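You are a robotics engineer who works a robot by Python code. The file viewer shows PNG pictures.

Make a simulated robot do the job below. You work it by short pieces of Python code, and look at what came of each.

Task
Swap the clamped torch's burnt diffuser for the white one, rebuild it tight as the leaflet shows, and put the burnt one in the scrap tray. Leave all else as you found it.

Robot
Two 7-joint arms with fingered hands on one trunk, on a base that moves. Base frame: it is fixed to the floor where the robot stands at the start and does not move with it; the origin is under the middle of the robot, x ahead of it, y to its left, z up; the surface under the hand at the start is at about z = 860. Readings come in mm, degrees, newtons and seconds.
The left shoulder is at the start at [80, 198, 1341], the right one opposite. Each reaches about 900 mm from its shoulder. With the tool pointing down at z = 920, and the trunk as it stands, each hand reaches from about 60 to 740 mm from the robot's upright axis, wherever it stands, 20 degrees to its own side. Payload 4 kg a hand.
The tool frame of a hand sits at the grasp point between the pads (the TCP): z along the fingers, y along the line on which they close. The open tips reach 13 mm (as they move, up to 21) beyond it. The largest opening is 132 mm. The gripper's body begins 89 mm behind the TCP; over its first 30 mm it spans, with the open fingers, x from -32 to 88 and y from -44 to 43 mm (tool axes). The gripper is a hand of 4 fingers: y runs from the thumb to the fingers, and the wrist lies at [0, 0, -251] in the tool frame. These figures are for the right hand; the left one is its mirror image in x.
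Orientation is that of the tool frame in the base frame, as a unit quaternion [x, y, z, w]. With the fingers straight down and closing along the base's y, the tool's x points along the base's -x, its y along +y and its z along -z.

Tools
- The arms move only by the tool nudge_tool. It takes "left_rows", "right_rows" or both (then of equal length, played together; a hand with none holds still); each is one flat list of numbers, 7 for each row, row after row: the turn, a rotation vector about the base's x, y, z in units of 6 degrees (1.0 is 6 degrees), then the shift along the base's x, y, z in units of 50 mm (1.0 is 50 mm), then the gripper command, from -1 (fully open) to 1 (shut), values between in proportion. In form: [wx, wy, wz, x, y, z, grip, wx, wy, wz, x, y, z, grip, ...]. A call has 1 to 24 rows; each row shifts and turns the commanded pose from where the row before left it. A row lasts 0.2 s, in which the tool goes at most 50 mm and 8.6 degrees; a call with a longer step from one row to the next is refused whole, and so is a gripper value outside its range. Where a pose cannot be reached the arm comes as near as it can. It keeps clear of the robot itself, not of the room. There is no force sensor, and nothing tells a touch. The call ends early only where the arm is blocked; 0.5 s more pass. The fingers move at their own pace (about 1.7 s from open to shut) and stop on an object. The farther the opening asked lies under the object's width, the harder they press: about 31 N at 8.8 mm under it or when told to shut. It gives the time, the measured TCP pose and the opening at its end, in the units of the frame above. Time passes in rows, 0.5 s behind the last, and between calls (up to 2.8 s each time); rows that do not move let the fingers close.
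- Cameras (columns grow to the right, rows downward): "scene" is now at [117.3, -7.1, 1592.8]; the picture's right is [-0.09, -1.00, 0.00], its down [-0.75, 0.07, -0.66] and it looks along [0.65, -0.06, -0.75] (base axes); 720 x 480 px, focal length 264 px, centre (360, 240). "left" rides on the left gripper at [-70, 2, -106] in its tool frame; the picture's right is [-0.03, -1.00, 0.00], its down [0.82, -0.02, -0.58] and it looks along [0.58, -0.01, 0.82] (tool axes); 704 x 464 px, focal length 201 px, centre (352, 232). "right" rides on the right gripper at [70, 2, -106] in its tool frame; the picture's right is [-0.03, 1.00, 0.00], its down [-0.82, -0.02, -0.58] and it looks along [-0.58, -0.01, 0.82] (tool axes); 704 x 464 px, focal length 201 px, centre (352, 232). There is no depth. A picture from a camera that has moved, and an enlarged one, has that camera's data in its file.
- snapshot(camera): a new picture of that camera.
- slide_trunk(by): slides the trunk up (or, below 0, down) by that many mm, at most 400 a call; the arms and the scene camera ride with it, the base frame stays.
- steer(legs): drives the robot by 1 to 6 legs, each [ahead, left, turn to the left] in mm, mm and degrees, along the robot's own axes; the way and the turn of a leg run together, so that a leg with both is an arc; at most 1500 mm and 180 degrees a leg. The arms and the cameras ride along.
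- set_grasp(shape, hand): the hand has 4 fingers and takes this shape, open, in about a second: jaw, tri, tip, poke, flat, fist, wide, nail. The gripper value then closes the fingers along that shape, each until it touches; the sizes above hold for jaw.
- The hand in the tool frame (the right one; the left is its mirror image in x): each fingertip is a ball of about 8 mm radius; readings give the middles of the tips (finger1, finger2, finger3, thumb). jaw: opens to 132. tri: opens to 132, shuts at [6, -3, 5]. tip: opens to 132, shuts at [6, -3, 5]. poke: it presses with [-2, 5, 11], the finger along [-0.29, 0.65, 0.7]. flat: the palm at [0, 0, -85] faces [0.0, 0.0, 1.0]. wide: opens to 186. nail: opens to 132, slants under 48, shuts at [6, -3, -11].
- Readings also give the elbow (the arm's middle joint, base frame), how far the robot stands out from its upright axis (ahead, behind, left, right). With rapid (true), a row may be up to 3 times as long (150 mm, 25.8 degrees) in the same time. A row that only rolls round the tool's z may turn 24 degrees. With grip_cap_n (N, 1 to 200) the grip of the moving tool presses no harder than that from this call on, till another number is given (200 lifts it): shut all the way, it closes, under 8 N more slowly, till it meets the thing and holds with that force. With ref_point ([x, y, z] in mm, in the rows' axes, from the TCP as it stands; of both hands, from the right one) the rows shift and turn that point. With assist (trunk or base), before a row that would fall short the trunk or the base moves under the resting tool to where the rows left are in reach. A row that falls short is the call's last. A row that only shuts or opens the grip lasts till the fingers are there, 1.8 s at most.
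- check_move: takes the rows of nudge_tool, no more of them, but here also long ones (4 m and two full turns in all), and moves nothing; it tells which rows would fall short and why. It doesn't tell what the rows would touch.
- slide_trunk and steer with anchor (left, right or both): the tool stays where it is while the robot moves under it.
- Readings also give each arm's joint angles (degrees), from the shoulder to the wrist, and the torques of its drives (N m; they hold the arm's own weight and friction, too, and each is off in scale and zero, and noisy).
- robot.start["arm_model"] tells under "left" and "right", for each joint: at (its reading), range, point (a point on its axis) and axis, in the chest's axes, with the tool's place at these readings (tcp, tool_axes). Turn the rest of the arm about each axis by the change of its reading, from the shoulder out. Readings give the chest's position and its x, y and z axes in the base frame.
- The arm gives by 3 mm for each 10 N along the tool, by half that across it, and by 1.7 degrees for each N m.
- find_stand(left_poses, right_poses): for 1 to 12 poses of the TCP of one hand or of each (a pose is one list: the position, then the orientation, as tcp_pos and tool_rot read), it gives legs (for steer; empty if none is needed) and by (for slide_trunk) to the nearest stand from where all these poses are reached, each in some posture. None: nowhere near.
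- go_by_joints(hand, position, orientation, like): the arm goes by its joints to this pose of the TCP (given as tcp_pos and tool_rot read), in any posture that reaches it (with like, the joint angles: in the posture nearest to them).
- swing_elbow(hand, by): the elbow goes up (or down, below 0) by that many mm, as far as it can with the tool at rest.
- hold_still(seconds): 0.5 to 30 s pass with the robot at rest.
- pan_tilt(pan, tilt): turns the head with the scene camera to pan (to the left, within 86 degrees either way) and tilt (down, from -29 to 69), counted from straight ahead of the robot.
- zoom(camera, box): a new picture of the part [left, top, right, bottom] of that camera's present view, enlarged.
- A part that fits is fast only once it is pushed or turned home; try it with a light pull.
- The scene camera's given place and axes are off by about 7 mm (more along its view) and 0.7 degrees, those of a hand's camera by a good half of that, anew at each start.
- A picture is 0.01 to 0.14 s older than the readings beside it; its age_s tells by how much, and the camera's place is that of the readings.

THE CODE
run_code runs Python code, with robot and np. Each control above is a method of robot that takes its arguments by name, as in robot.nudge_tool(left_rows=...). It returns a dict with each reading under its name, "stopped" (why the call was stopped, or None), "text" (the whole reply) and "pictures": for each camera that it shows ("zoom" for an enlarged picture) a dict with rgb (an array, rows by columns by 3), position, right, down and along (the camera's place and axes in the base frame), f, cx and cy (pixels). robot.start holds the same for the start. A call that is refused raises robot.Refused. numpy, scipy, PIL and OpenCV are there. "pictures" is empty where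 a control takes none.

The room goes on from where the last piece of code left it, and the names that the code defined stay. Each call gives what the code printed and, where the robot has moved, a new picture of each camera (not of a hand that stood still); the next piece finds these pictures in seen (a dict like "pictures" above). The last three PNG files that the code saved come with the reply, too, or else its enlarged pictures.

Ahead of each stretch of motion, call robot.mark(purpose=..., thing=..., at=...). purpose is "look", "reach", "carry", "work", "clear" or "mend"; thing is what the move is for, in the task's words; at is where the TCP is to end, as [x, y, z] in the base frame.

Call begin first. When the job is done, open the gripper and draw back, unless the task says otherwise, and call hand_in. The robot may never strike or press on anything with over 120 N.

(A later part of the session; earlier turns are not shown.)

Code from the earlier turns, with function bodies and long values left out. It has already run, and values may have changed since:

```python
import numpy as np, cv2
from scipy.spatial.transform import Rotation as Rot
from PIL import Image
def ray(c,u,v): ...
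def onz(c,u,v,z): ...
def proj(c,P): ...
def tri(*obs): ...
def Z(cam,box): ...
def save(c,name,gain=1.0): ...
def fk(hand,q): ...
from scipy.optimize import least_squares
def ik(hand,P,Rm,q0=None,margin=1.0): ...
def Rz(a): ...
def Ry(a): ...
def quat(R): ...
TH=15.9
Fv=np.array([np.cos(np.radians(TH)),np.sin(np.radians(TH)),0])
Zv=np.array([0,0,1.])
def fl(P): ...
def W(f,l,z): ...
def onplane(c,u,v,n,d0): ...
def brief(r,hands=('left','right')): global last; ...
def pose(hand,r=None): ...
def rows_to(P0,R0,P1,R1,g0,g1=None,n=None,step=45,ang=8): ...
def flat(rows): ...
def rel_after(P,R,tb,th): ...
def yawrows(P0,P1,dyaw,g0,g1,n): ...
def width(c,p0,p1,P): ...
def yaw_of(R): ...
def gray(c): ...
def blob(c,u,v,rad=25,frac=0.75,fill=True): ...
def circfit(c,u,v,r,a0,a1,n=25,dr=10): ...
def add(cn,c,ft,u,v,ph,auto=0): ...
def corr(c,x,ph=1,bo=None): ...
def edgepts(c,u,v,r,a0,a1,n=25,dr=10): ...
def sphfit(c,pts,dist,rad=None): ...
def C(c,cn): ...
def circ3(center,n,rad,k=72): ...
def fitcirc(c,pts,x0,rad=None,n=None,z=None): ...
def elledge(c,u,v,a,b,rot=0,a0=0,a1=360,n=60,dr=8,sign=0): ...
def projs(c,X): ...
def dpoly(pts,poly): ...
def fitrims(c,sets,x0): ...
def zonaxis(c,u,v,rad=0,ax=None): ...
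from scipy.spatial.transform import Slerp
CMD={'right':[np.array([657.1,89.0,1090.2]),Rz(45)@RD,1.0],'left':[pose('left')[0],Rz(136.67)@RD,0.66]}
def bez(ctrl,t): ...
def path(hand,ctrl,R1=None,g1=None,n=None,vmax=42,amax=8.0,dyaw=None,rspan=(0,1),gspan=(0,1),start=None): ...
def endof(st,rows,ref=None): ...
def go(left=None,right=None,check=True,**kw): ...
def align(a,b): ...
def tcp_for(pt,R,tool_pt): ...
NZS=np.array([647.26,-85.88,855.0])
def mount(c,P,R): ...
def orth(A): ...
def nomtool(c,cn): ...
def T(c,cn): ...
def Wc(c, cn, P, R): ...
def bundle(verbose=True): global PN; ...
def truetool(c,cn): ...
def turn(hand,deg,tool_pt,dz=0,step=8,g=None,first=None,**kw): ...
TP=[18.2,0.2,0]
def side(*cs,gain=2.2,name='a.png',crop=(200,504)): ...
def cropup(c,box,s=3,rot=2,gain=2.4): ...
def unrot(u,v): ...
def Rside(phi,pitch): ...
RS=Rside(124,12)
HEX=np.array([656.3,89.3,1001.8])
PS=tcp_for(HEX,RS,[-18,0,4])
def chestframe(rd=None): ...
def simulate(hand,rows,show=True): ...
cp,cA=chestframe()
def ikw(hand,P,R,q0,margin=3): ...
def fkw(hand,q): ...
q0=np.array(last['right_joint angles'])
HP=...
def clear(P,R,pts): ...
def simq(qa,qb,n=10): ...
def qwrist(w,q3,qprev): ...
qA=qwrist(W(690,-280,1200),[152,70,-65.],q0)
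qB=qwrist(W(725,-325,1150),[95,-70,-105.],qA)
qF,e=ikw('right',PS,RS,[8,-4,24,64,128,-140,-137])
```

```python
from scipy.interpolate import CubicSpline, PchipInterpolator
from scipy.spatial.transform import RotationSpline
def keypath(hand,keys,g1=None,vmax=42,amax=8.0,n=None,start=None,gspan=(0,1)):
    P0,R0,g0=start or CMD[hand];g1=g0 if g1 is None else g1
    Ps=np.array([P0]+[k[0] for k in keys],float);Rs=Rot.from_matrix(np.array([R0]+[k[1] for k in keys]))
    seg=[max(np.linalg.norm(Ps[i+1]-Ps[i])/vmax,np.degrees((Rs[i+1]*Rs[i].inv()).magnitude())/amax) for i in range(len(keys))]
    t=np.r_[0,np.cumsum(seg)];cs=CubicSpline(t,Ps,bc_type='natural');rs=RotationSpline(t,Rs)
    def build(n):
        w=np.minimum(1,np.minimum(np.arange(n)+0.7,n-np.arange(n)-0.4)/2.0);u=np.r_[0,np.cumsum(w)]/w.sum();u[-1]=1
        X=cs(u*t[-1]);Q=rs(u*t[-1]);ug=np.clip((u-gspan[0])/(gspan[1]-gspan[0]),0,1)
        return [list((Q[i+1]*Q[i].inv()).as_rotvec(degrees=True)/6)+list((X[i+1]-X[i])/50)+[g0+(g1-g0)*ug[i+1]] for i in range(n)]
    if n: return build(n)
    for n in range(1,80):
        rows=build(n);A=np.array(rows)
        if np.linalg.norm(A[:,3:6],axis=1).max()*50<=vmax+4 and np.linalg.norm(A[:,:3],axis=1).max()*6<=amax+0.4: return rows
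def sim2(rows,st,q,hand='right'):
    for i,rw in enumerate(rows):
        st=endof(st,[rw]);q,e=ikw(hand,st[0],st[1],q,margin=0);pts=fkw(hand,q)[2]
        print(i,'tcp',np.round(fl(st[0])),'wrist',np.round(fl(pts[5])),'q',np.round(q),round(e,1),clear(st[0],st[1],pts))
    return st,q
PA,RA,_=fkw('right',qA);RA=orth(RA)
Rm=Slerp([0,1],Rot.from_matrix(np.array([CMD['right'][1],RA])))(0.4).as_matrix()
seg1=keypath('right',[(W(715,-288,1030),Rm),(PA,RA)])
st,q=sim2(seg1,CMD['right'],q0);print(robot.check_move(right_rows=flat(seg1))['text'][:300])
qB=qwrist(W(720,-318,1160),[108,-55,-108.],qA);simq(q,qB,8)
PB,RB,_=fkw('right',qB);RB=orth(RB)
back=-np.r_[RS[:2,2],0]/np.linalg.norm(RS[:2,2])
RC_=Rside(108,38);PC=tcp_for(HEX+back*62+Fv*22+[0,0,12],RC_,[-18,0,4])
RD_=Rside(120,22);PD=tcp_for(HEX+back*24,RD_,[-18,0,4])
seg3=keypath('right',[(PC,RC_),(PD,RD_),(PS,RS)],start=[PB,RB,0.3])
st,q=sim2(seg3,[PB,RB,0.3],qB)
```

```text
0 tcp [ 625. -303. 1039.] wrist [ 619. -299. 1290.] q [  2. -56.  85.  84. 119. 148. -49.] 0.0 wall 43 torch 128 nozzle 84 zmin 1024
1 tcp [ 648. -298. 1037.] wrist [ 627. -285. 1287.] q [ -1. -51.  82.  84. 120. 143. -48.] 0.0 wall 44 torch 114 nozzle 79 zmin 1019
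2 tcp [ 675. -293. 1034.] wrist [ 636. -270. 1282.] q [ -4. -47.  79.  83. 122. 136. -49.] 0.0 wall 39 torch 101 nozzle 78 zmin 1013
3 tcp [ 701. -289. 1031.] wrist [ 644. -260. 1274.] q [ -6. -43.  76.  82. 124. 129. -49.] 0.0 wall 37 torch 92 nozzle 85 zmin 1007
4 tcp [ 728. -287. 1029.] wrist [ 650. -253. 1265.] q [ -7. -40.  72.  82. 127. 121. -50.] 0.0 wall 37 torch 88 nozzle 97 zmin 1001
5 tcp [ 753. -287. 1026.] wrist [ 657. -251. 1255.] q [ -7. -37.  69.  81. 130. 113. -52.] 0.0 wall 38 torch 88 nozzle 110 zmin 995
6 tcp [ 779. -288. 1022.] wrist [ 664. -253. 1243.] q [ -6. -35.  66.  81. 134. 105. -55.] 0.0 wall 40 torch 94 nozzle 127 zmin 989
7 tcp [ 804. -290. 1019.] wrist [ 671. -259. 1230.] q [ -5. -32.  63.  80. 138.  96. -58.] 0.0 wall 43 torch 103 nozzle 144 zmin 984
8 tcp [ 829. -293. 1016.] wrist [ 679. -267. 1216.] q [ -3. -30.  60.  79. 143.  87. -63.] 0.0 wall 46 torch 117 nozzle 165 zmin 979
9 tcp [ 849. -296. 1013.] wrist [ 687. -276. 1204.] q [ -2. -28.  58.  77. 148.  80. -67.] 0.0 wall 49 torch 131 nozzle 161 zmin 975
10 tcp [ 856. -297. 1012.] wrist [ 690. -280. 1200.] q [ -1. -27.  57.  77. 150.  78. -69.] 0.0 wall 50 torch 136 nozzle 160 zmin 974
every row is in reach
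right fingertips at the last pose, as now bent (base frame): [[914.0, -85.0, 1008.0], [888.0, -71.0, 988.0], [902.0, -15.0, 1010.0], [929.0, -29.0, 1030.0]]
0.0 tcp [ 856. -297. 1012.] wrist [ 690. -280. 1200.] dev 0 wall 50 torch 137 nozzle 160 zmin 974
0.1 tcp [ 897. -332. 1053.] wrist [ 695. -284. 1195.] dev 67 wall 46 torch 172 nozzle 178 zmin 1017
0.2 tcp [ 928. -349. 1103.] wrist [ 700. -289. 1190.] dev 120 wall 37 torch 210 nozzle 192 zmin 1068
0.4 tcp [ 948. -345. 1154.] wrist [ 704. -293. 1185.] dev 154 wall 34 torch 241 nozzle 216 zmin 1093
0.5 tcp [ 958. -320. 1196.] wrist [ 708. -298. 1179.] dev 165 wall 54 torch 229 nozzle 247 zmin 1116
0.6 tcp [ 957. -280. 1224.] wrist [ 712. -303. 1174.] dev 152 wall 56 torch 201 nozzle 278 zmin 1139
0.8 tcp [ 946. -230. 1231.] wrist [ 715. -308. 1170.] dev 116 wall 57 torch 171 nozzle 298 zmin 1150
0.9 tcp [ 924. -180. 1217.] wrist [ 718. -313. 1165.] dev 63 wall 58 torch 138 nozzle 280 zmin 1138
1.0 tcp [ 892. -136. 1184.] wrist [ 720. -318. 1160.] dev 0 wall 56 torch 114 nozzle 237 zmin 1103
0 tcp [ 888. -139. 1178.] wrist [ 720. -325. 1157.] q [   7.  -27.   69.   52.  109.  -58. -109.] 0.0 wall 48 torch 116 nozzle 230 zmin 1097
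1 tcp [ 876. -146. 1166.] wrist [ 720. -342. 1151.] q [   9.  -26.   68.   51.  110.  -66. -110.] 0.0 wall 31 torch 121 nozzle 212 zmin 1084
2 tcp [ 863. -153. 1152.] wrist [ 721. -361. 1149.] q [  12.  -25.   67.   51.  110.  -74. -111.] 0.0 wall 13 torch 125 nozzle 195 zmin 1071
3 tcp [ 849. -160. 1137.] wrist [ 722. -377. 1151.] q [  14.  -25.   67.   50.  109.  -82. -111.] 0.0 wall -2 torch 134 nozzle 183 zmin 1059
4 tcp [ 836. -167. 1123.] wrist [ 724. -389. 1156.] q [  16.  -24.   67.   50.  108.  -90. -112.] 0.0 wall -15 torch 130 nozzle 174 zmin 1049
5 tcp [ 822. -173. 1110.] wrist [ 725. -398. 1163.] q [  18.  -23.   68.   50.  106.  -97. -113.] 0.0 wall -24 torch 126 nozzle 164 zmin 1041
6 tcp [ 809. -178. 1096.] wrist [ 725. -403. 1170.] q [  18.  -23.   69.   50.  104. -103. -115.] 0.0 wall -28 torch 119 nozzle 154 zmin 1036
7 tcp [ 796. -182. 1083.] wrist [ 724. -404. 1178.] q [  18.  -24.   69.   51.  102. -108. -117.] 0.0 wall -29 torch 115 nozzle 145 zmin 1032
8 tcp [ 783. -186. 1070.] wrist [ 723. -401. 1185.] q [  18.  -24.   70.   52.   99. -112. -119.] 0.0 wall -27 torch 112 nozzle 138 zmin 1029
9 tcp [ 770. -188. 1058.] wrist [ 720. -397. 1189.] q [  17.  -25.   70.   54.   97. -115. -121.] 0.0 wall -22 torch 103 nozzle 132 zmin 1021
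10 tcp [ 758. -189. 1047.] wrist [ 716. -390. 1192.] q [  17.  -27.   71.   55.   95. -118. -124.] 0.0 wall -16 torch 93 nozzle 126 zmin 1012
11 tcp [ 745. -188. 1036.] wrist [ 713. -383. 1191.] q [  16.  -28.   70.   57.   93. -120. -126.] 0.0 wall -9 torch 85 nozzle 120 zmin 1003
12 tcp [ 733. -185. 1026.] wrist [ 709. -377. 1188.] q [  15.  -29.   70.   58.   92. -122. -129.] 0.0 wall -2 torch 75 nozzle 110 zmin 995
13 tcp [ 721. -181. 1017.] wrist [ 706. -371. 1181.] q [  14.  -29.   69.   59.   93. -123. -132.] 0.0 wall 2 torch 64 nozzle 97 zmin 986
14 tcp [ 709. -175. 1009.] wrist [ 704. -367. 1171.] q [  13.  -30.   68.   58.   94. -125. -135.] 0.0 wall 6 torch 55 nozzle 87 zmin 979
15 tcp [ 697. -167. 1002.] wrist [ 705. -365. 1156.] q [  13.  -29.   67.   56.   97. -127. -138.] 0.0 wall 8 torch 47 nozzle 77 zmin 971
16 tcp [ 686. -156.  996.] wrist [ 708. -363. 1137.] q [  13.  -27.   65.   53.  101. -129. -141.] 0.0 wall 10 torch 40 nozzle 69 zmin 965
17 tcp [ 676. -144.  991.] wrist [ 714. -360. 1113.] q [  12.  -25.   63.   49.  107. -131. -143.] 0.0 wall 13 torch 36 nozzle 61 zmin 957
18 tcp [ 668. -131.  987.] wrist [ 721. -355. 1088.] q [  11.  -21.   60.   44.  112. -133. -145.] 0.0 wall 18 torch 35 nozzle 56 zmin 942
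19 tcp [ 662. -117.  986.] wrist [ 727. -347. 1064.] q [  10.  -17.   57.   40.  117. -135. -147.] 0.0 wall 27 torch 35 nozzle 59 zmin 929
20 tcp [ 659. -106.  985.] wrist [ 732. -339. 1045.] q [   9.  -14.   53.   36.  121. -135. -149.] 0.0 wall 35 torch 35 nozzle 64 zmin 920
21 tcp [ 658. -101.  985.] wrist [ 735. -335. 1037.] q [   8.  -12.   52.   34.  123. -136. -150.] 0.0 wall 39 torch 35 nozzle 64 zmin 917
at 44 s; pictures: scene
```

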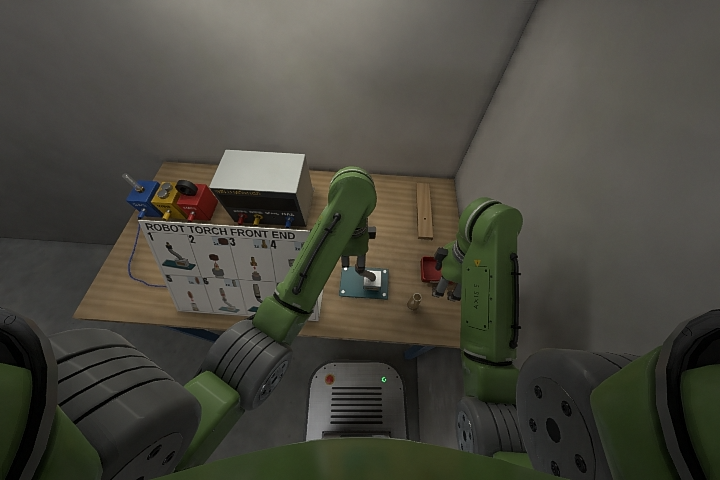

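```python
def keyw(w,phit,pitch):
    R_=Rside(phit+TH,pitch);return (W(*w)+251*R_[:,2],R_)
seg1=keypath('right',[(W(715,-297,1030),Rm),(PA,RA)])
st,qa=sim2(seg1,CMD['right'],q0)
qB=qwrist(W(718,-315,1175),[92,-50,-95.],qA);simq(qa,qB,8)
PB,RB,_=fkw('right',qB);RB=orth(RB)
K3=[keyw((722,-332,1185),68,35),keyw((722,-338,1168),92,45),keyw((725,-343,1105),104,28),(PS,RS)]
seg3=keypath('right',K3,start=[PB,RB,0.3]);print(len(seg3))
st,q=sim2(seg3,[PB,RB,0.3],qB)
```

```text
0 tcp [ 625. -304. 1039.] wrist [ 619. -300. 1290.] q [  2. -56.  85.  84. 119. 148. -49.] 0.0 wall 42 torch 130 nozzle 84 zmin 1024
1 tcp [ 648. -302. 1037.] wrist [ 627. -288. 1287.] q [ -0. -52.  82.  84. 120. 142. -49.] 0.0 wall 46 torch 118 nozzle 79 zmin 1019
2 tcp [ 675. -300. 1034.] wrist [ 636. -277. 1282.] q [ -3. -47.  79.  83. 123. 136. -50.] 0.0 wall 42 torch 107 nozzle 79 zmin 1013
3 tcp [ 701. -298. 1031.] wrist [ 644. -268. 1274.] q [ -4. -43.  76.  83. 125. 128. -50.] 0.0 wall 40 torch 100 nozzle 86 zmin 1007
4 tcp [ 728. -296. 1029.] wrist [ 650. -263. 1265.] q [ -5. -40.  72.  82. 128. 121. -52.] 0.0 wall 40 torch 97 nozzle 98 zmin 1001
5 tcp [ 753. -296. 1026.] wrist [ 657. -260. 1255.] q [ -5. -37.  69.  82. 131. 113. -53.] 0.0 wall 40 torch 97 nozzle 112 zmin 995
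6 tcp [ 779. -295. 1022.] wrist [ 664. -261. 1243.] q [ -5. -35.  66.  81. 135. 104. -56.] 0.0 wall 42 torch 101 nozzle 129 zmin 989
7 tcp [ 804. -296. 1019.] wrist [ 671. -264. 1230.] q [ -4. -33.  63.  80. 139.  96. -59.] 0.0 wall 44 torch 109 nozzle 145 zmin 984
8 tcp [ 829. -296. 1016.] wrist [ 679. -270. 1216.] q [ -3. -30.  60.  79. 144.  87. -63.] 0.0 wall 47 torch 120 nozzle 166 zmin 979
9 tcp [ 849. -296. 1013.] wrist [ 687. -277. 1204.] q [ -1. -28.  58.  77. 148.  80. -67.] 0.0 wall 49 torch 132 nozzle 161 zmin 975
10 tcp [ 856. -297. 1012.] wrist [ 690. -280. 1200.] q [ -1. -27.  57.  77. 150.  78. -69.] 0.0 wall 50 torch 136 nozzle 160 zmin 974
0.0 tcp [ 856. -297. 1012.] wrist [ 690. -280. 1200.] dev 0 wall 50 torch 137 nozzle 160 zmin 974
0.1 tcp [ 896. -338. 1056.] wrist [ 695. -284. 1197.] dev 72 wall 42 torch 173 nozzle 179 zmin 1021
0.2 tcp [ 926. -359. 1110.] wrist [ 699. -288. 1193.] dev 129 wall 29 torch 211 nozzle 196 zmin 1075
0.4 tcp [ 945. -355. 1164.] wrist [ 703. -292. 1190.] dev 164 wall 26 torch 244 nozzle 220 zmin 1101
0.5 tcp [ 955. -329. 1207.] wrist [ 707. -297. 1187.] dev 175 wall 49 torch 232 nozzle 251 zmin 1124
0.6 tcp [ 956. -286. 1232.] wrist [ 710. -301. 1184.] dev 159 wall 55 torch 203 nozzle 282 zmin 1148
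0.8 tcp [ 949. -235. 1233.] wrist [ 713. -306. 1181.] dev 119 wall 56 torch 175 nozzle 302 zmin 1156
0.9 tcp [ 932. -186. 1209.] wrist [ 716. -310. 1178.] dev 65 wall 57 torch 144 nozzle 281 zmin 1139
1.0 tcp [ 906. -148. 1163.] wrist [ 718. -315. 1175.] dev 0 wall 57 torch 121 nozzle 236 zmin 1099
21
0 tcp [ 904. -146. 1160.] wrist [ 720. -317. 1174.] q [  5. -28.  71.  53.  92. -52. -96.] 0.0 wall 56 torch 122 nozzle 232 zmin 1096
1 tcp [ 901. -142. 1152.] wrist [ 725. -321. 1173.] q [   6.  -26.   69.   53.   92.  -56. -100.] 0.0 wall 52 torch 124 nozzle 225 zmin 1086
2 tcp [ 896. -138. 1143.] wrist [ 730. -324. 1174.] q [   6.  -25.   68.   53.   92.  -60. -104.] 0.0 wall 50 torch 127 nozzle 218 zmin 1075
3 tcp [ 891. -134. 1134.] wrist [ 732. -324. 1175.] q [   6.  -24.   68.   53.   90.  -64. -108.] 0.0 wall 49 torch 131 nozzle 213 zmin 1065
4 tcp [ 884. -130. 1124.] wrist [ 733. -324. 1176.] q [   6.  -23.   67.   53.   89.  -67. -112.] 0.0 wall 50 torch 134 nozzle 208 zmin 1057
5 tcp [ 877. -128. 1114.] wrist [ 732. -323. 1178.] q [   6.  -23.   67.   54.   87.  -69. -116.] 0.0 wall 50 torch 136 nozzle 200 zmin 1049
6 tcp [ 868. -126. 1103.] wrist [ 731. -323. 1179.] q [   6.  -24.   67.   55.   85.  -73. -119.] 0.0 wall 50 torch 137 nozzle 189 zmin 1042
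7 tcp [ 857. -127. 1091.] wrist [ 729. -324. 1180.] q [   6.  -24.   67.   56.   83.  -76. -123.] 0.0 wall 50 torch 127 nozzle 178 zmin 1037
8 tcp [ 843. -128. 1078.] wrist [ 726. -325. 1182.] q [   7.  -25.   67.   57.   82.  -81. -126.] 0.0 wall 48 torch 117 nozzle 167 zmin 1032
9 tcp [ 828. -132. 1064.] wrist [ 724. -328. 1183.] q [   7.  -25.   67.   57.   81.  -86. -129.] 0.0 wall 46 torch 107 nozzle 157 zmin 1027
10 tcp [ 809. -138. 1049.] wrist [ 722. -331. 1185.] q [   7.  -26.   68.   57.   81.  -93. -131.] 0.0 wall 43 torch 98 nozzle 147 zmin 1017
11 tcp [ 787. -146. 1032.] wrist [ 722. -334. 1186.] q [   8.  -26.   69.   57.   81. -100. -133.] 0.0 wall 40 torch 83 nozzle 134 zmin 1001
12 tcp [ 763. -154. 1015.] wrist [ 722. -336. 1184.] q [   8.  -27.   70.   55.   81. -108. -135.] 0.0 wall 38 torch 69 nozzle 122 zmin 984
13 tcp [ 739. -160. 1001.] wrist [ 723. -337. 1179.] q [   8.  -27.   70.   54.   83. -115. -137.] 0.0 wall 37 torch 59 nozzle 105 zmin 971
14 tcp [ 716. -161.  991.] wrist [ 722. -338. 1168.] q [   9.  -27.   70.   52.   87. -121. -139.] 0.0 wall 35 torch 46 nozzle 85 zmin 961
15 tcp [ 697. -153.  987.] wrist [ 722. -341. 1151.] q [   9.  -27.   70.   49.   93. -125. -142.] 0.0 wall 32 torch 35 nozzle 74 zmin 956
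16 tcp [ 681. -140.  986.] wrist [ 723. -343. 1128.] q [   9.  -25.   68.   45.  100. -128. -145.] 0.0 wall 30 torch 30 nozzle 70 zmin 955
17 tcp [ 670. -126.  987.] wrist [ 726. -343. 1101.] q [   9.  -22.   65.   41.  108. -131. -147.] 0.0 wall 30 torch 30 nozzle 63 zmin 948
18 tcp [ 663. -114.  987.] wrist [ 730. -341. 1071.] q [   9.  -19.   62.   35.  114. -133. -149.] 0.0 wall 33 torch 33 nozzle 63 zmin 933
19 tcp [ 659. -104.  986.] wrist [ 733. -337. 1047.] q [   8.  -15.   58.   31.  120. -134. -151.] 0.0 wall 37 torch 35 nozzle 65 zmin 921
20 tcp [ 658. -101.  985.] wrist [ 735. -335. 1037.] q [   8.  -13.   56.   29.  122. -135. -152.] 0.0 wall 39 torch 35 nozzle 64 zmin 917
at 44 s; pictures: none, as the robot has not moved
```

```python
def spin(hand,angs,tool_pt,dz=0,g=None,start=None,shift=None):
    P,R,g0=start or CMD[hand];off=R@np.array(tool_pt,float);rows=[];tot=sum(abs(a) for a in angs)
    gs=[g0 if g is None else g]*len(angs) if (g is None or np.isscalar(g)) else list(g)
    for a,gg in zip(angs,gs):
        o2=Rz(a)@off;d=off-o2+np.array([0,0,dz*abs(a)/tot])+(0 if shift is None else np.array(shift,float)*abs(a)/tot);off=o2
        rows.append([0,0,a/6]+list(d/50)+[gg])
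    return rows
lr=spin('left',[-6]+[-8.25]*8+[-7,-5],TP,dz=-0.3)
robot.mark(purpose='mend',thing='tip holder of the torch',at=[float(x) for x in PS])
r=go(left=lr,right=seg1)
```

```text
t 46.9 stopped None trunk [-837.0, 3.0] base [281.1, -46.6, 20.5]
left [671.7, 96.5, 1048.2] yaw,pitch,roll [28.02 -0.06 -0.25] w 3.3 
   tips [[-17.8, 3.6, 4.2], [18.3, 10.9, 3.6], [17.5, -10.4, 4.5], [-17.3, -4.9, 2.2]] 
   q [-30.8, -19.3, 73.9, 61.3, 66.8, -155.8, -165.0] 
   tau [1.61, 13.29, 14.23, 8.72, -0.51, -0.23, -0.12]
right [903.9, -50.7, 1010.4] yaw,pitch,roll [150.96  34.61 -25.1 ] w 45.0 
   tips [[17.6, 31.6, 5.3], [-18.5, 31.0, 6.3], [-18.3, -30.3, 5.1], [18.1, -31.4, 6.1]] 
   q [-0.4, -26.3, 54.1, 79.6, 150.4, 78.2, -69.6] 
   tau [0.69, 6.63, 11.24, 7.46, 0.01, -0.93, 0.14]
   cmd [ 672.3    98.18 1047.5 ] meas-cmd [-0.6  -1.68  0.7 ] rot err [-0.19 -0.17  0.02]
   cmd [ 904.68  -50.72 1012.08] meas-cmd [-0.78  0.02 -1.68] rot err [ 0.08 -0.18  0.21]
at 47 s; pictures: scene, right, left
```

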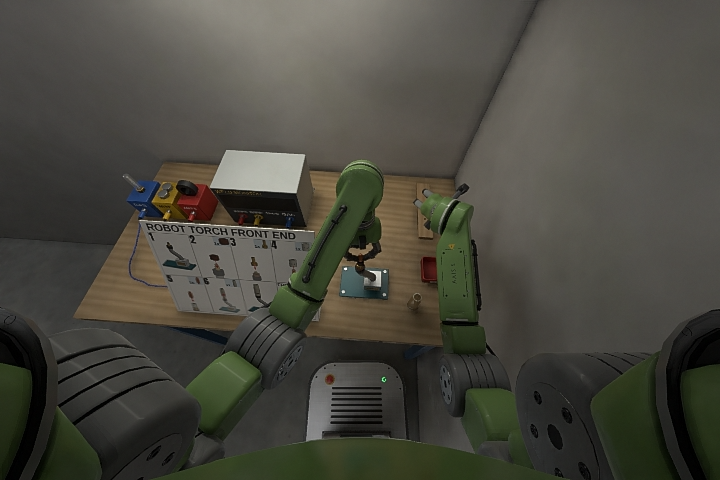

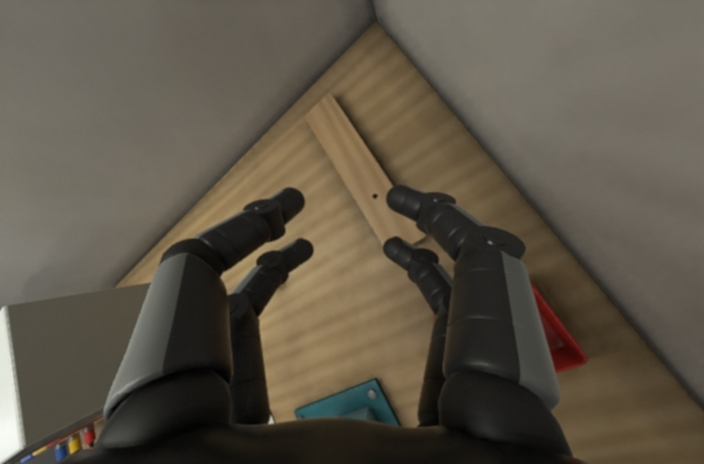

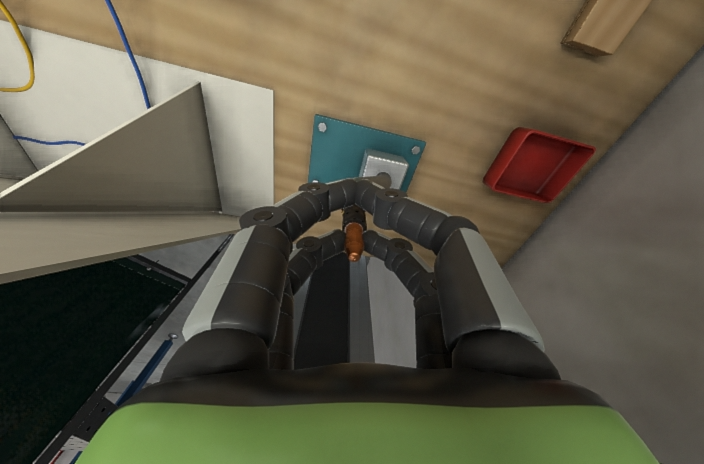

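```python
cp,cA=chestframe();qa=np.array(last['right_joint angles'])
qB=qwrist(W(718,-305,1175),[98,-50,-102.],qa);simq(qa,qB,8)
PB,RB,_=fkw('right',qB);RB=orth(RB)
robot.mark(purpose='reach',thing='tip holder of the torch',at=[float(x) for x in PS])
try:
    r=robot.go_by_joints(hand='right',position=[float(x) for x in PB],orientation=quat(RB),like=[float(x) for x in qB]);brief(r,['right'])
    CMD['right']=[PB,RB,0.3];print(qB,pose('right')[0]-PB)
except robot.Refused as e: print('refused',e)
```

```text
0.0 tcp [ 854. -297. 1014.] wrist [ 686. -282. 1201.] dev 0 wall 52 torch 137 nozzle 159 zmin 976
0.1 tcp [ 895. -335. 1060.] wrist [ 691. -284. 1198.] dev 71 wall 44 torch 172 nozzle 179 zmin 1024
0.2 tcp [ 924. -353. 1116.] wrist [ 695. -287. 1195.] dev 126 wall 34 torch 209 nozzle 196 zmin 1081
0.4 tcp [ 943. -348. 1173.] wrist [ 699. -290. 1191.] dev 161 wall 32 torch 237 nozzle 220 zmin 1105
0.5 tcp [ 950. -322. 1221.] wrist [ 703. -293. 1188.] dev 171 wall 55 torch 222 nozzle 253 zmin 1128
0.6 tcp [ 948. -279. 1251.] wrist [ 707. -296. 1185.] dev 156 wall 56 torch 193 nozzle 285 zmin 1154
0.8 tcp [ 938. -226. 1258.] wrist [ 710. -299. 1181.] dev 118 wall 57 torch 162 nozzle 310 zmin 1170
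0.9 tcp [ 921. -174. 1241.] wrist [ 714. -302. 1178.] dev 63 wall 57 torch 133 nozzle 294 zmin 1155
1.0 tcp [ 898. -131. 1201.] wrist [ 718. -305. 1175.] dev 0 wall 58 torch 113 nozzle 253 zmin 1115
t 50.6 stopped None trunk [-837.0, 3.0] base [281.2, -46.6, 20.5]
right [899.3, 121.2, 1200.6] yaw,pitch,roll [-34.77 -37.06  97.71] w 45.0 
   tips [[17.6, 31.6, 5.3], [-18.5, 31.0, 6.3], [-18.3, -30.3, 5.1], [18.1, -31.4, 6.1]] 
   q [3.8, -16.4, 43.5, 77.1, 97.1, -50.2, -100.1] 
   tau [0.22, 8.42, 11.93, 7.35, 0.81, 0.29, 0.14]
[   3.67  -19.35   50.63   71.33   98.    -50.   -102.  ] [-0.11  1.41 -0.1 ]
at 51 s; pictures: scene, right
```

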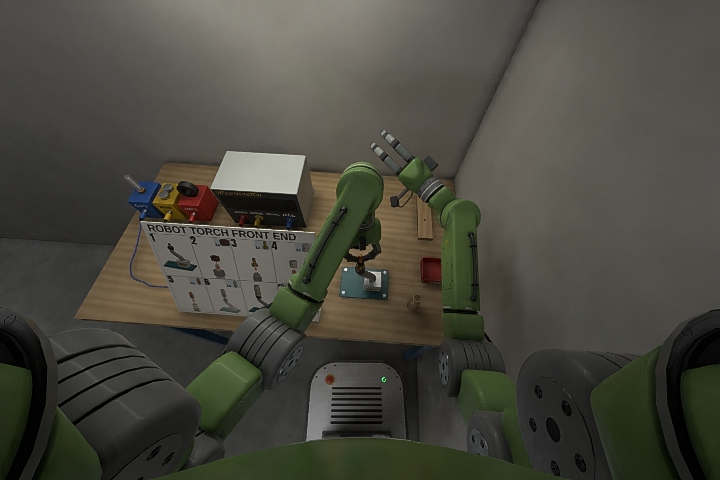

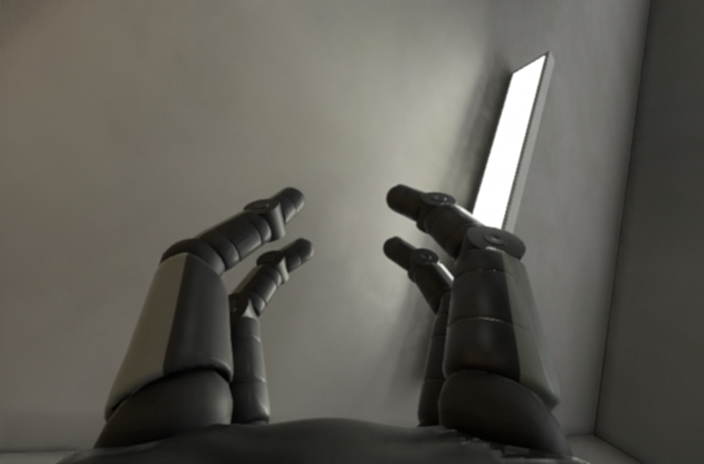

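```python
seg3=keypath('right',K3);print(len(seg3))
st,q=sim2(seg3,CMD['right'],np.array(last['right_joint angles']))
r=go(right=seg3)
if r:
    n1=Z('right',[270,170,440,300]);save(np.rot90(n1['rgb'],2),'a.png',2.4)
    n2=Z('scene',[325,235,430,305]);save(n2,'b.png',2.0)
    n3=Z('left',[295,170,445,285]);save(n3,'c.png',2.2)
```

```text
21
0 tcp [ 896. -130. 1196.] wrist [ 720. -308. 1174.] q [   4.  -16.   44.   76.   96.  -53. -100.] 0.0 wall 59 torch 115 nozzle 249 zmin 1110
1 tcp [ 893. -128. 1183.] wrist [ 726. -315. 1173.] q [   5.  -14.   43.   75.   96.  -58. -102.] 0.0 wall 58 torch 119 nozzle 239 zmin 1098
2 tcp [ 889. -126. 1169.] wrist [ 730. -321. 1173.] q [   6.  -13.   42.   75.   95.  -63. -105.] 0.0 wall 53 torch 125 nozzle 230 zmin 1086
3 tcp [ 884. -124. 1154.] wrist [ 732. -324. 1174.] q [   7.  -13.   42.   74.   93.  -67. -108.] 0.0 wall 50 torch 130 nozzle 222 zmin 1074
4 tcp [ 878. -123. 1139.] wrist [ 733. -325. 1176.] q [   7.  -12.   42.   74.   91.  -71. -110.] 0.0 wall 48 torch 134 nozzle 213 zmin 1063
5 tcp [ 871. -123. 1124.] wrist [ 732. -326. 1177.] q [   7.  -13.   42.   75.   89.  -75. -113.] 0.0 wall 48 torch 136 nozzle 201 zmin 1054
6 tcp [ 862. -123. 1109.] wrist [ 731. -326. 1179.] q [   7.  -13.   43.   75.   86.  -78. -115.] 0.0 wall 48 torch 131 nozzle 188 zmin 1046
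7 tcp [ 851. -125. 1093.] wrist [ 728. -326. 1181.] q [   7.  -13.   43.   76.   84.  -83. -118.] 0.0 wall 47 torch 122 nozzle 177 zmin 1038
8 tcp [ 838. -128. 1077.] wrist [ 726. -327. 1183.] q [   7.  -14.   43.   77.   83.  -88. -120.] 0.0 wall 46 torch 113 nozzle 165 zmin 1032
9 tcp [ 822. -133. 1061.] wrist [ 724. -329. 1184.] q [   7.  -15.   44.   77.   83.  -93. -122.] 0.0 wall 44 torch 104 nozzle 155 zmin 1026
10 tcp [ 803. -140. 1044.] wrist [ 722. -332. 1185.] q [   8.  -15.   44.   77.   83. -100. -124.] 0.0 wall 42 torch 93 nozzle 143 zmin 1013
11 tcp [ 781. -148. 1027.] wrist [ 722. -334. 1185.] q [   8.  -16.   45.   76.   84. -109. -125.] 0.0 wall 39 torch 80 nozzle 130 zmin 996
12 tcp [ 758. -156. 1011.] wrist [ 722. -336. 1183.] q [   8.  -16.   46.   75.   86. -117. -126.] 0.0 wall 38 torch 66 nozzle 119 zmin 981
13 tcp [ 734. -161.  998.] wrist [ 722. -337. 1177.] q [   9.  -17.   47.   73.   89. -124. -128.] 0.0 wall 37 torch 58 nozzle 100 zmin 968
14 tcp [ 713. -160.  990.] wrist [ 722. -339. 1166.] q [   9.  -17.   47.   71.   93. -130. -129.] 0.0 wall 35 torch 44 nozzle 83 zmin 960
15 tcp [ 694. -151.  987.] wrist [ 722. -341. 1149.] q [   9.  -17.   47.   69.  100. -133. -132.] 0.0 wall 32 torch 34 nozzle 73 zmin 956
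16 tcp [ 680. -139.  987.] wrist [ 723. -343. 1126.] q [  10.  -16.   46.   65.  107. -136. -134.] 0.0 wall 30 torch 30 nozzle 70 zmin 955
17 tcp [ 669. -125.  987.] wrist [ 726. -343. 1099.] q [   9.  -14.   44.   61.  114. -137. -137.] 0.0 wall 30 torch 30 nozzle 62 zmin 947
18 tcp [ 663. -113.  987.] wrist [ 730. -341. 1070.] q [   9.  -12.   41.   56.  120. -138. -140.] 0.0 wall 33 torch 33 nozzle 63 zmin 933
19 tcp [ 659. -104.  985.] wrist [ 733. -337. 1046.] q [   8.   -9.   38.   51.  124. -138. -142.] 0.0 wall 37 torch 35 nozzle 65 zmin 921
20 tcp [ 658. -101.  985.] wrist [ 735. -335. 1037.] q [   8.   -7.   37.   49.  126. -139. -143.] 0.0 wall 39 torch 35 nozzle 64 zmin 917
t 55.3 stopped None trunk [-837.0, 3.0] base [281.1, -46.6, 20.5]
right [661.6, 82.8, 984.4] yaw,pitch,roll [123.82 -78.12   0.1 ] w 45.0 
   tips [[17.6, 31.6, 5.3], [-18.5, 31.0, 6.3], [-18.3, -30.3, 5.1], [18.1, -31.4, 6.1]] 
   q [8.4, -6.9, 35.0, 50.9, 126.4, -138.9, -143.0] 
   tau [0.45, 9.05, 9.97, 6.02, 1.01, 0.42, 0.04]
   cmd [660.58  82.95 985.02] meas-cmd [ 1.02 -0.15 -0.62] rot err [ 0.09  0.08 -0.08]
at 55 s; pictures: scene, right, a.png, b.png, c.png
```

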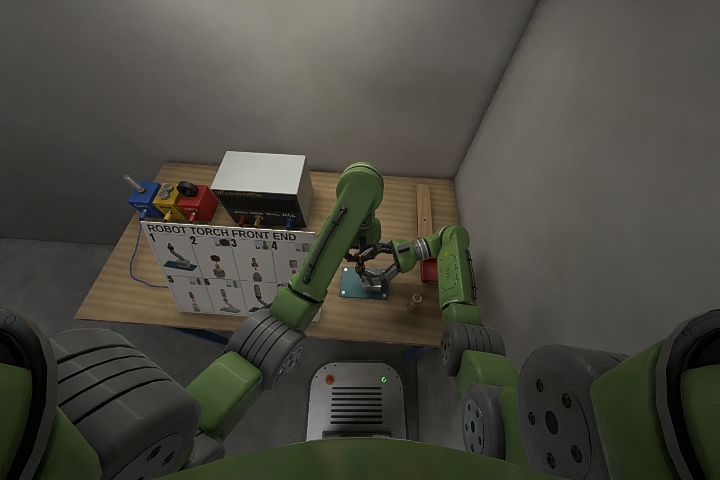

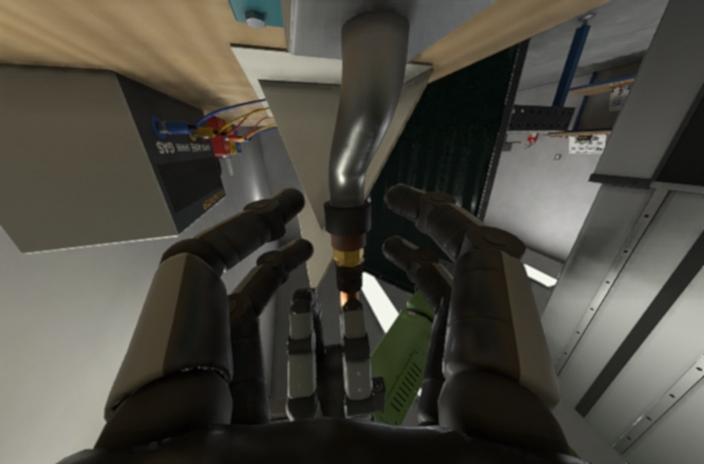

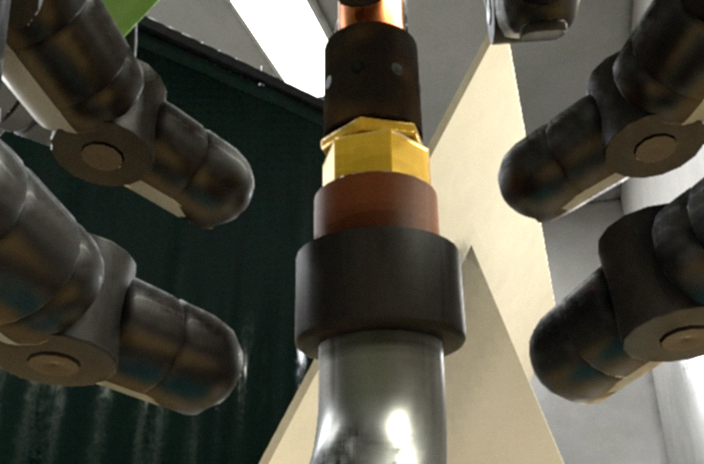

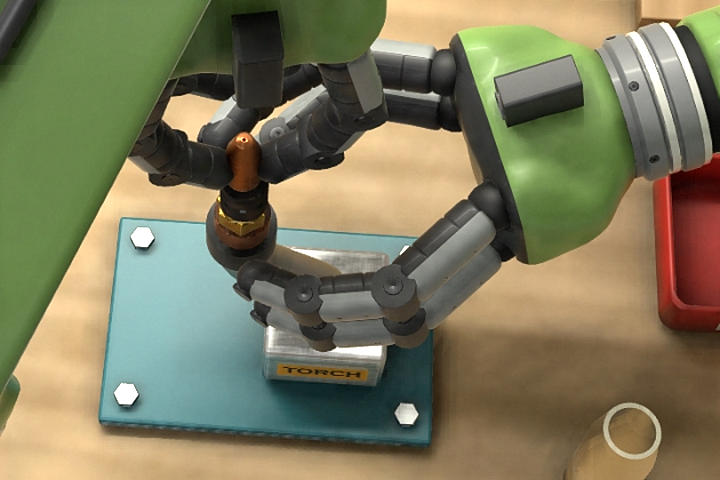

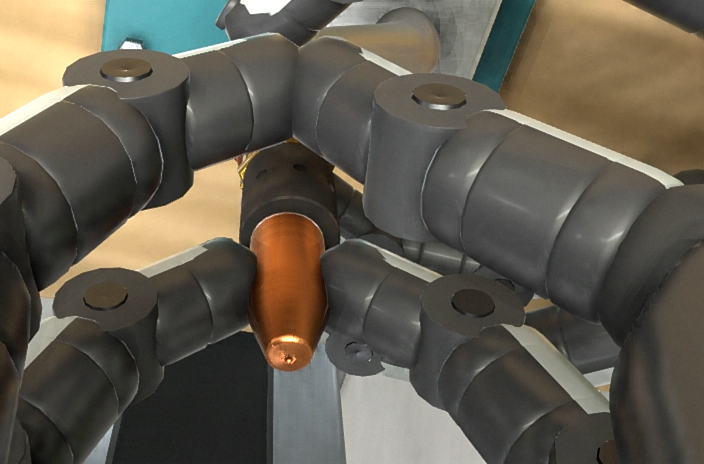

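```python
MODEL=[(969.8,14.6),(985.7,14.6),(985.7,11.5),(996.4,11.5),(1009.0,9.5),(1030,9.5)]
def overlay(c,cam,circles,name,gain=2.2,rot=0,pts=()):
    a=np.clip(c['rgb'].astype(float)*gain,0,255).astype(np.uint8);a=cv2.resize(a,None,fx=2,fy=2,interpolation=cv2.INTER_CUBIC)
    for cen,n,rad in circles:
        for p in projs(cam,circ3(cen,n,rad,60)): cv2.circle(a,(int(p[0]*2),int(p[1]*2)),1,(0,255,0),-1)
    for X in pts:
        p=proj(cam,X);cv2.drawMarker(a,(int(p[0]*2),int(p[1]*2)),(255,0,0),cv2.MARKER_CROSS,14,1)
    Image.fromarray(np.rot90(a,rot)).save(name)
P,R,_=CMD['right']
cam=Wc(n1,'right',P,R)
overlay(n1,cam,[((*HEX[:2],z_),Zv,r_) for z_,r_ in MODEL],'a.png',2.4,2,pts=[P+R@np.array(t) for t in last['right_fingertips']]+[P+R@np.array([-18,0,4.])])
```

```text
at 55 s; pictures: a.png
```

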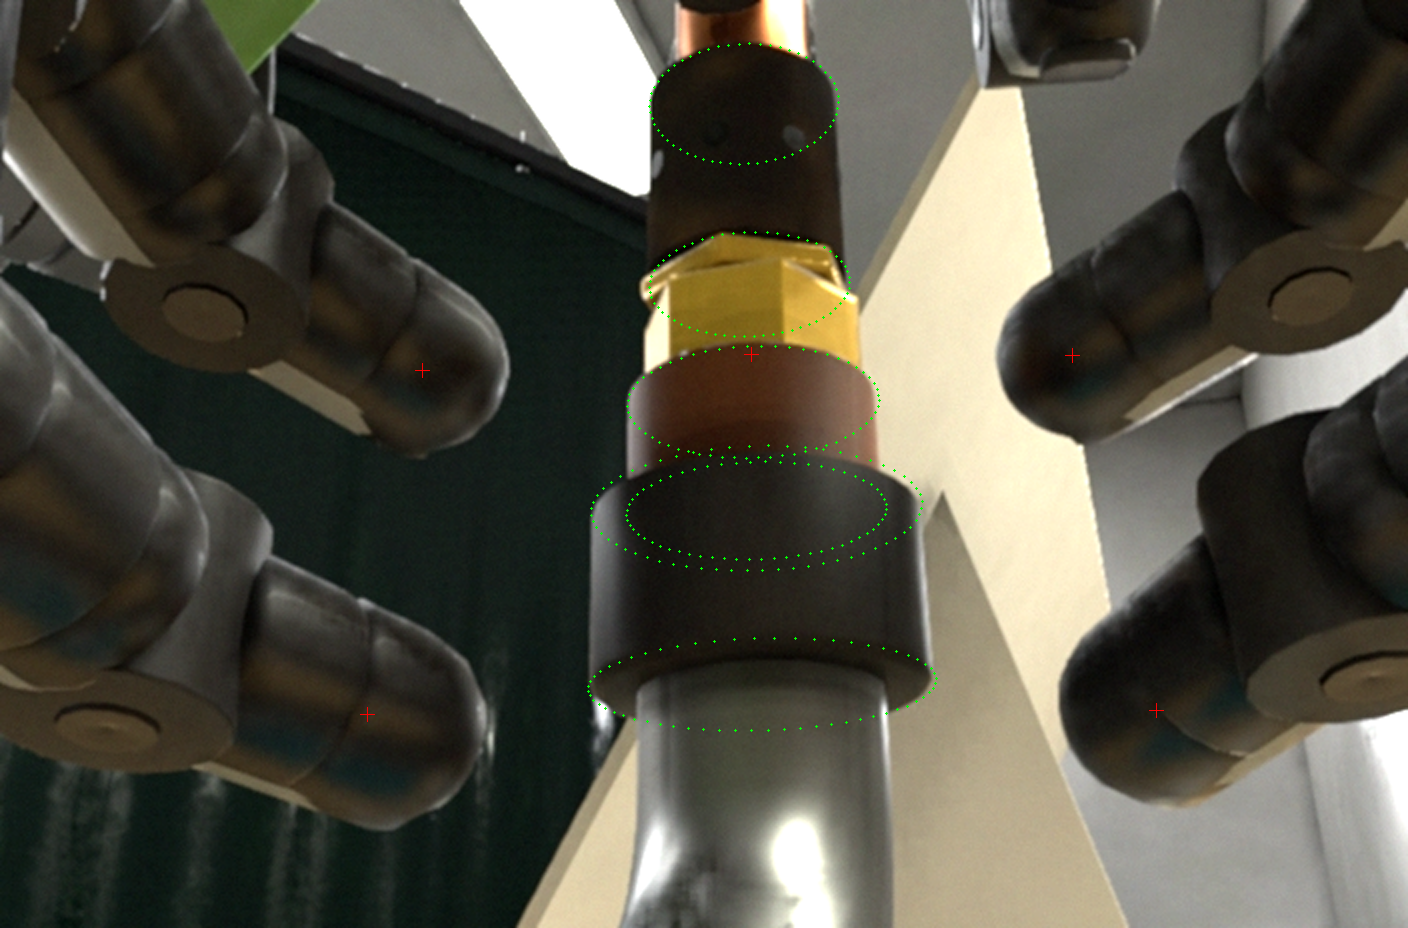

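```python
robot.mark(purpose='work',thing='tip holder of the torch',at=[float(x) for x in PS])
r=go(right=[[0,0,0,0,0,0.4/50,0.55],[0]*6+[1.0]])
n4=Z('right',[290,200,410,330]);save(np.rot90(n4['rgb'],2),'a.png',2.4)
n5=Z('scene',[325,235,415,295]);save(n5,'b.png',2.0)
k6=Z('left',[315,195,395,270])
```

```text
t 56.6 stopped None trunk [-837.0, 3.0] base [281.2, -46.6, 20.5]
right [661.5, 83.0, 986.1] yaw,pitch,roll [123.5  -77.9    0.42] w 25.1 
   tips [[18.0, 21.8, 5.9], [-17.6, 21.0, 4.8], [-17.5, -16.3, 5.0], [17.7, -22.2, 5.0]] 
   q [8.3, -7.8, 37.6, 48.6, 125.8, -138.3, -143.9] 
   tau [0.62, 8.72, 9.94, 6.07, 1.1, 0.31, 0.09]
   cmd [660.58  82.95 985.42] meas-cmd [0.92 0.05 0.68] rot err [-0.13  0.02 -0.09]
at 57 s; pictures: scene, right, a.png, b.png
```

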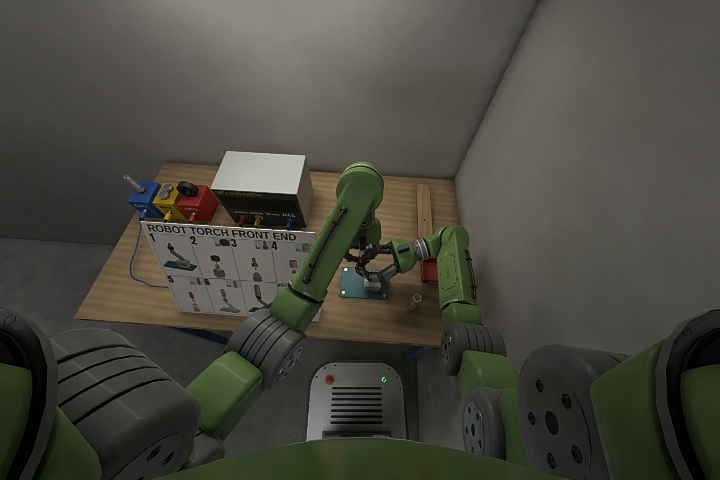

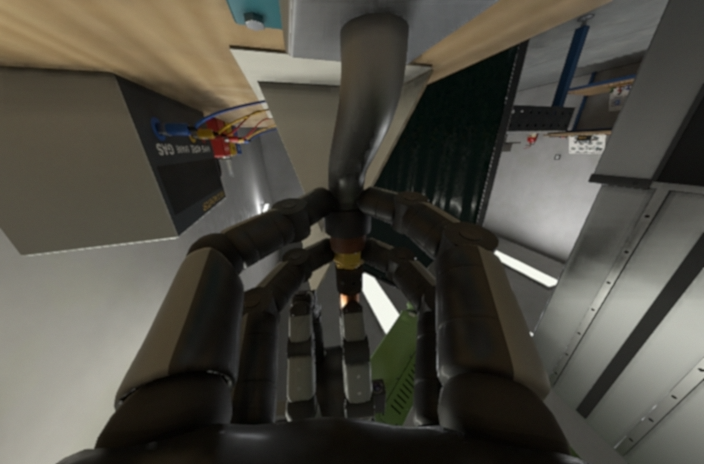

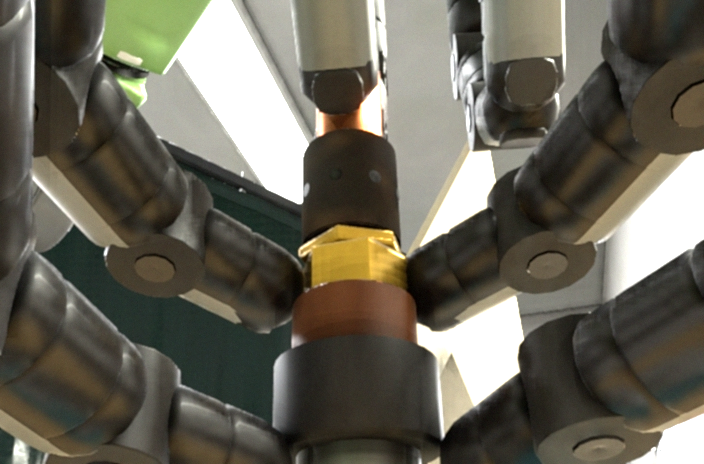

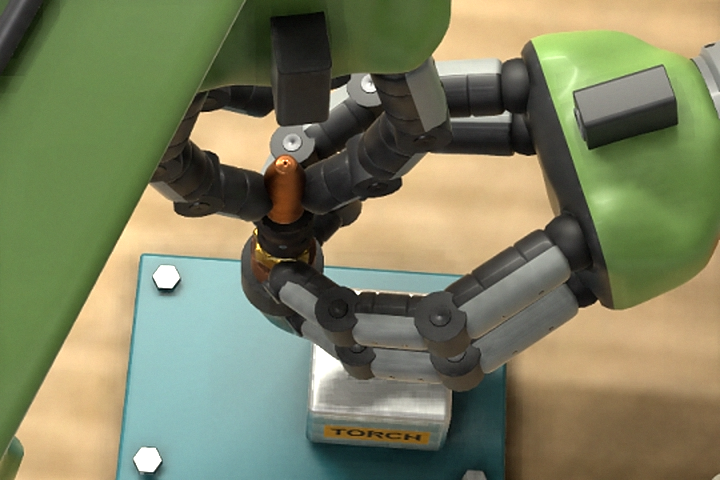

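```python
r=robot.hold_still(seconds=1.0);brief(r)
n6=Z('right',[310,220,390,290]);save(np.rot90(n6['rgb'],2),'a.png',2.6)
```

```text
t 58.1 stopped None trunk [-837.0, 3.0] base [281.1, -46.6, 20.5]
left [672.0, 96.7, 1048.2] yaw,pitch,roll [27.66 -0.06 -0.25] w 3.3 
   tips [[-17.8, 3.6, 4.2], [18.3, 10.9, 3.6], [17.5, -10.4, 4.5], [-17.3, -4.9, 2.2]] 
   q [-30.9, -19.0, 72.7, 62.1, 66.3, -155.1, -165.7] 
   tau [1.29, 12.19, 13.53, 8.78, -0.5, -0.25, -0.13]
right [661.1, 83.5, 983.5] yaw,pitch,roll [124.08 -77.87  -0.05] w 20.9 
   tips [[18.2, 13.7, 2.0], [-17.7, 13.7, 2.8], [-18.6, -14.2, 4.0], [18.7, -10.9, 0.4]] 
   q [8.2, -8.0, 38.0, 48.1, 125.5, -138.2, -144.5] 
   tau [1.34, 12.0, 13.23, 7.61, 2.87, 1.61, 0.13]
at 58 s; pictures: scene, a.png
```

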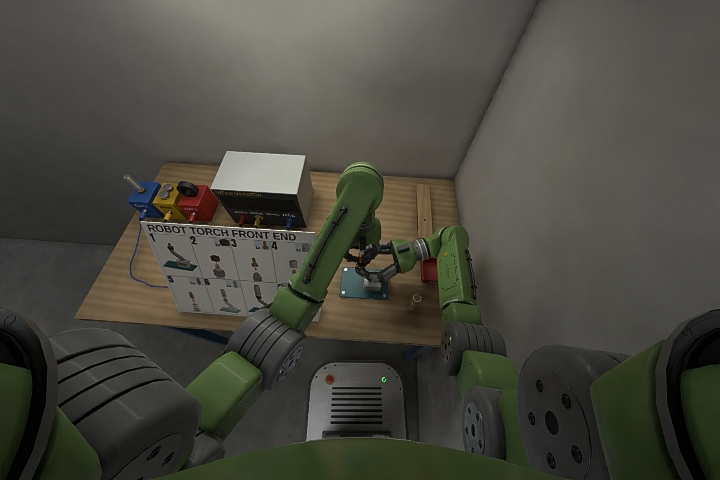

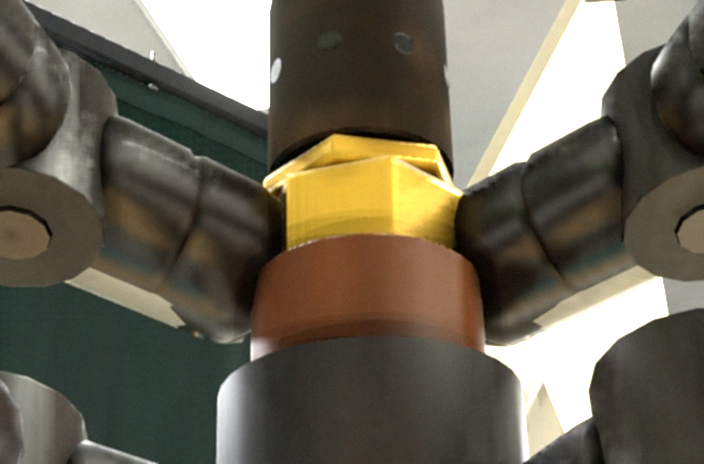

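```python
robot.mark(purpose='work',thing='contact tip of the torch',at=[656.4,89.7,1050])
r=go(left=spin('left',[3,5,6]+[8.25]*8+[6,4],TP,dz=1.0))
r2=robot.hold_still(seconds=0.5);brief(r2,['right'])
n7=Z('right',[310,220,390,320]);k7=Z('left',[315,195,395,270])
save(np.rot90(n7['rgb'],2),'a.png',2.6);save(np.hstack([k6['rgb'][:,150:550],k7['rgb'][:,150:550]]),'b.png',2.2)
```

```text
t 61.3 stopped None trunk [-837.0, 3.0] base [281.1, -46.6, 20.5]
left [647.6, 105.0, 1049.2] yaw,pitch,roll [117.99  -0.12  -0.2 ] w 3.3 
   tips [[-17.8, 3.6, 4.2], [18.3, 10.9, 3.6], [17.5, -10.4, 4.5], [-17.3, -4.9, 2.2]] 
   q [-30.7, -32.1, 87.9, 55.7, 57.3, -144.8, -84.3] 
   tau [0.59, 8.44, 13.81, 8.19, -0.31, -0.67, -0.14]
   cmd [ 647.77  105.97 1048.5 ] meas-cmd [-0.17 -0.97  0.7 ] rot err [ 0.2  -0.12 -0.01]
t 61.8 stopped None trunk [-837.0, 3.0] base [281.1, -46.6, 20.5]
right [661.6, 83.3, 983.4] yaw,pitch,roll [123.2  -77.68   0.72] w 19.1 
   tips [[17.4, 13.1, 2.9], [-17.7, 13.7, 2.8], [-18.4, -13.1, 4.4], [19.2, -10.4, 2.2]] 
   q [8.2, -9.0, 40.6, 46.0, 124.8, -137.7, -145.2] 
   tau [1.76, 12.72, 13.85, 7.76, 3.13, 1.94, 0.06]
at 62 s; pictures: scene, left, a.png, b.png
```

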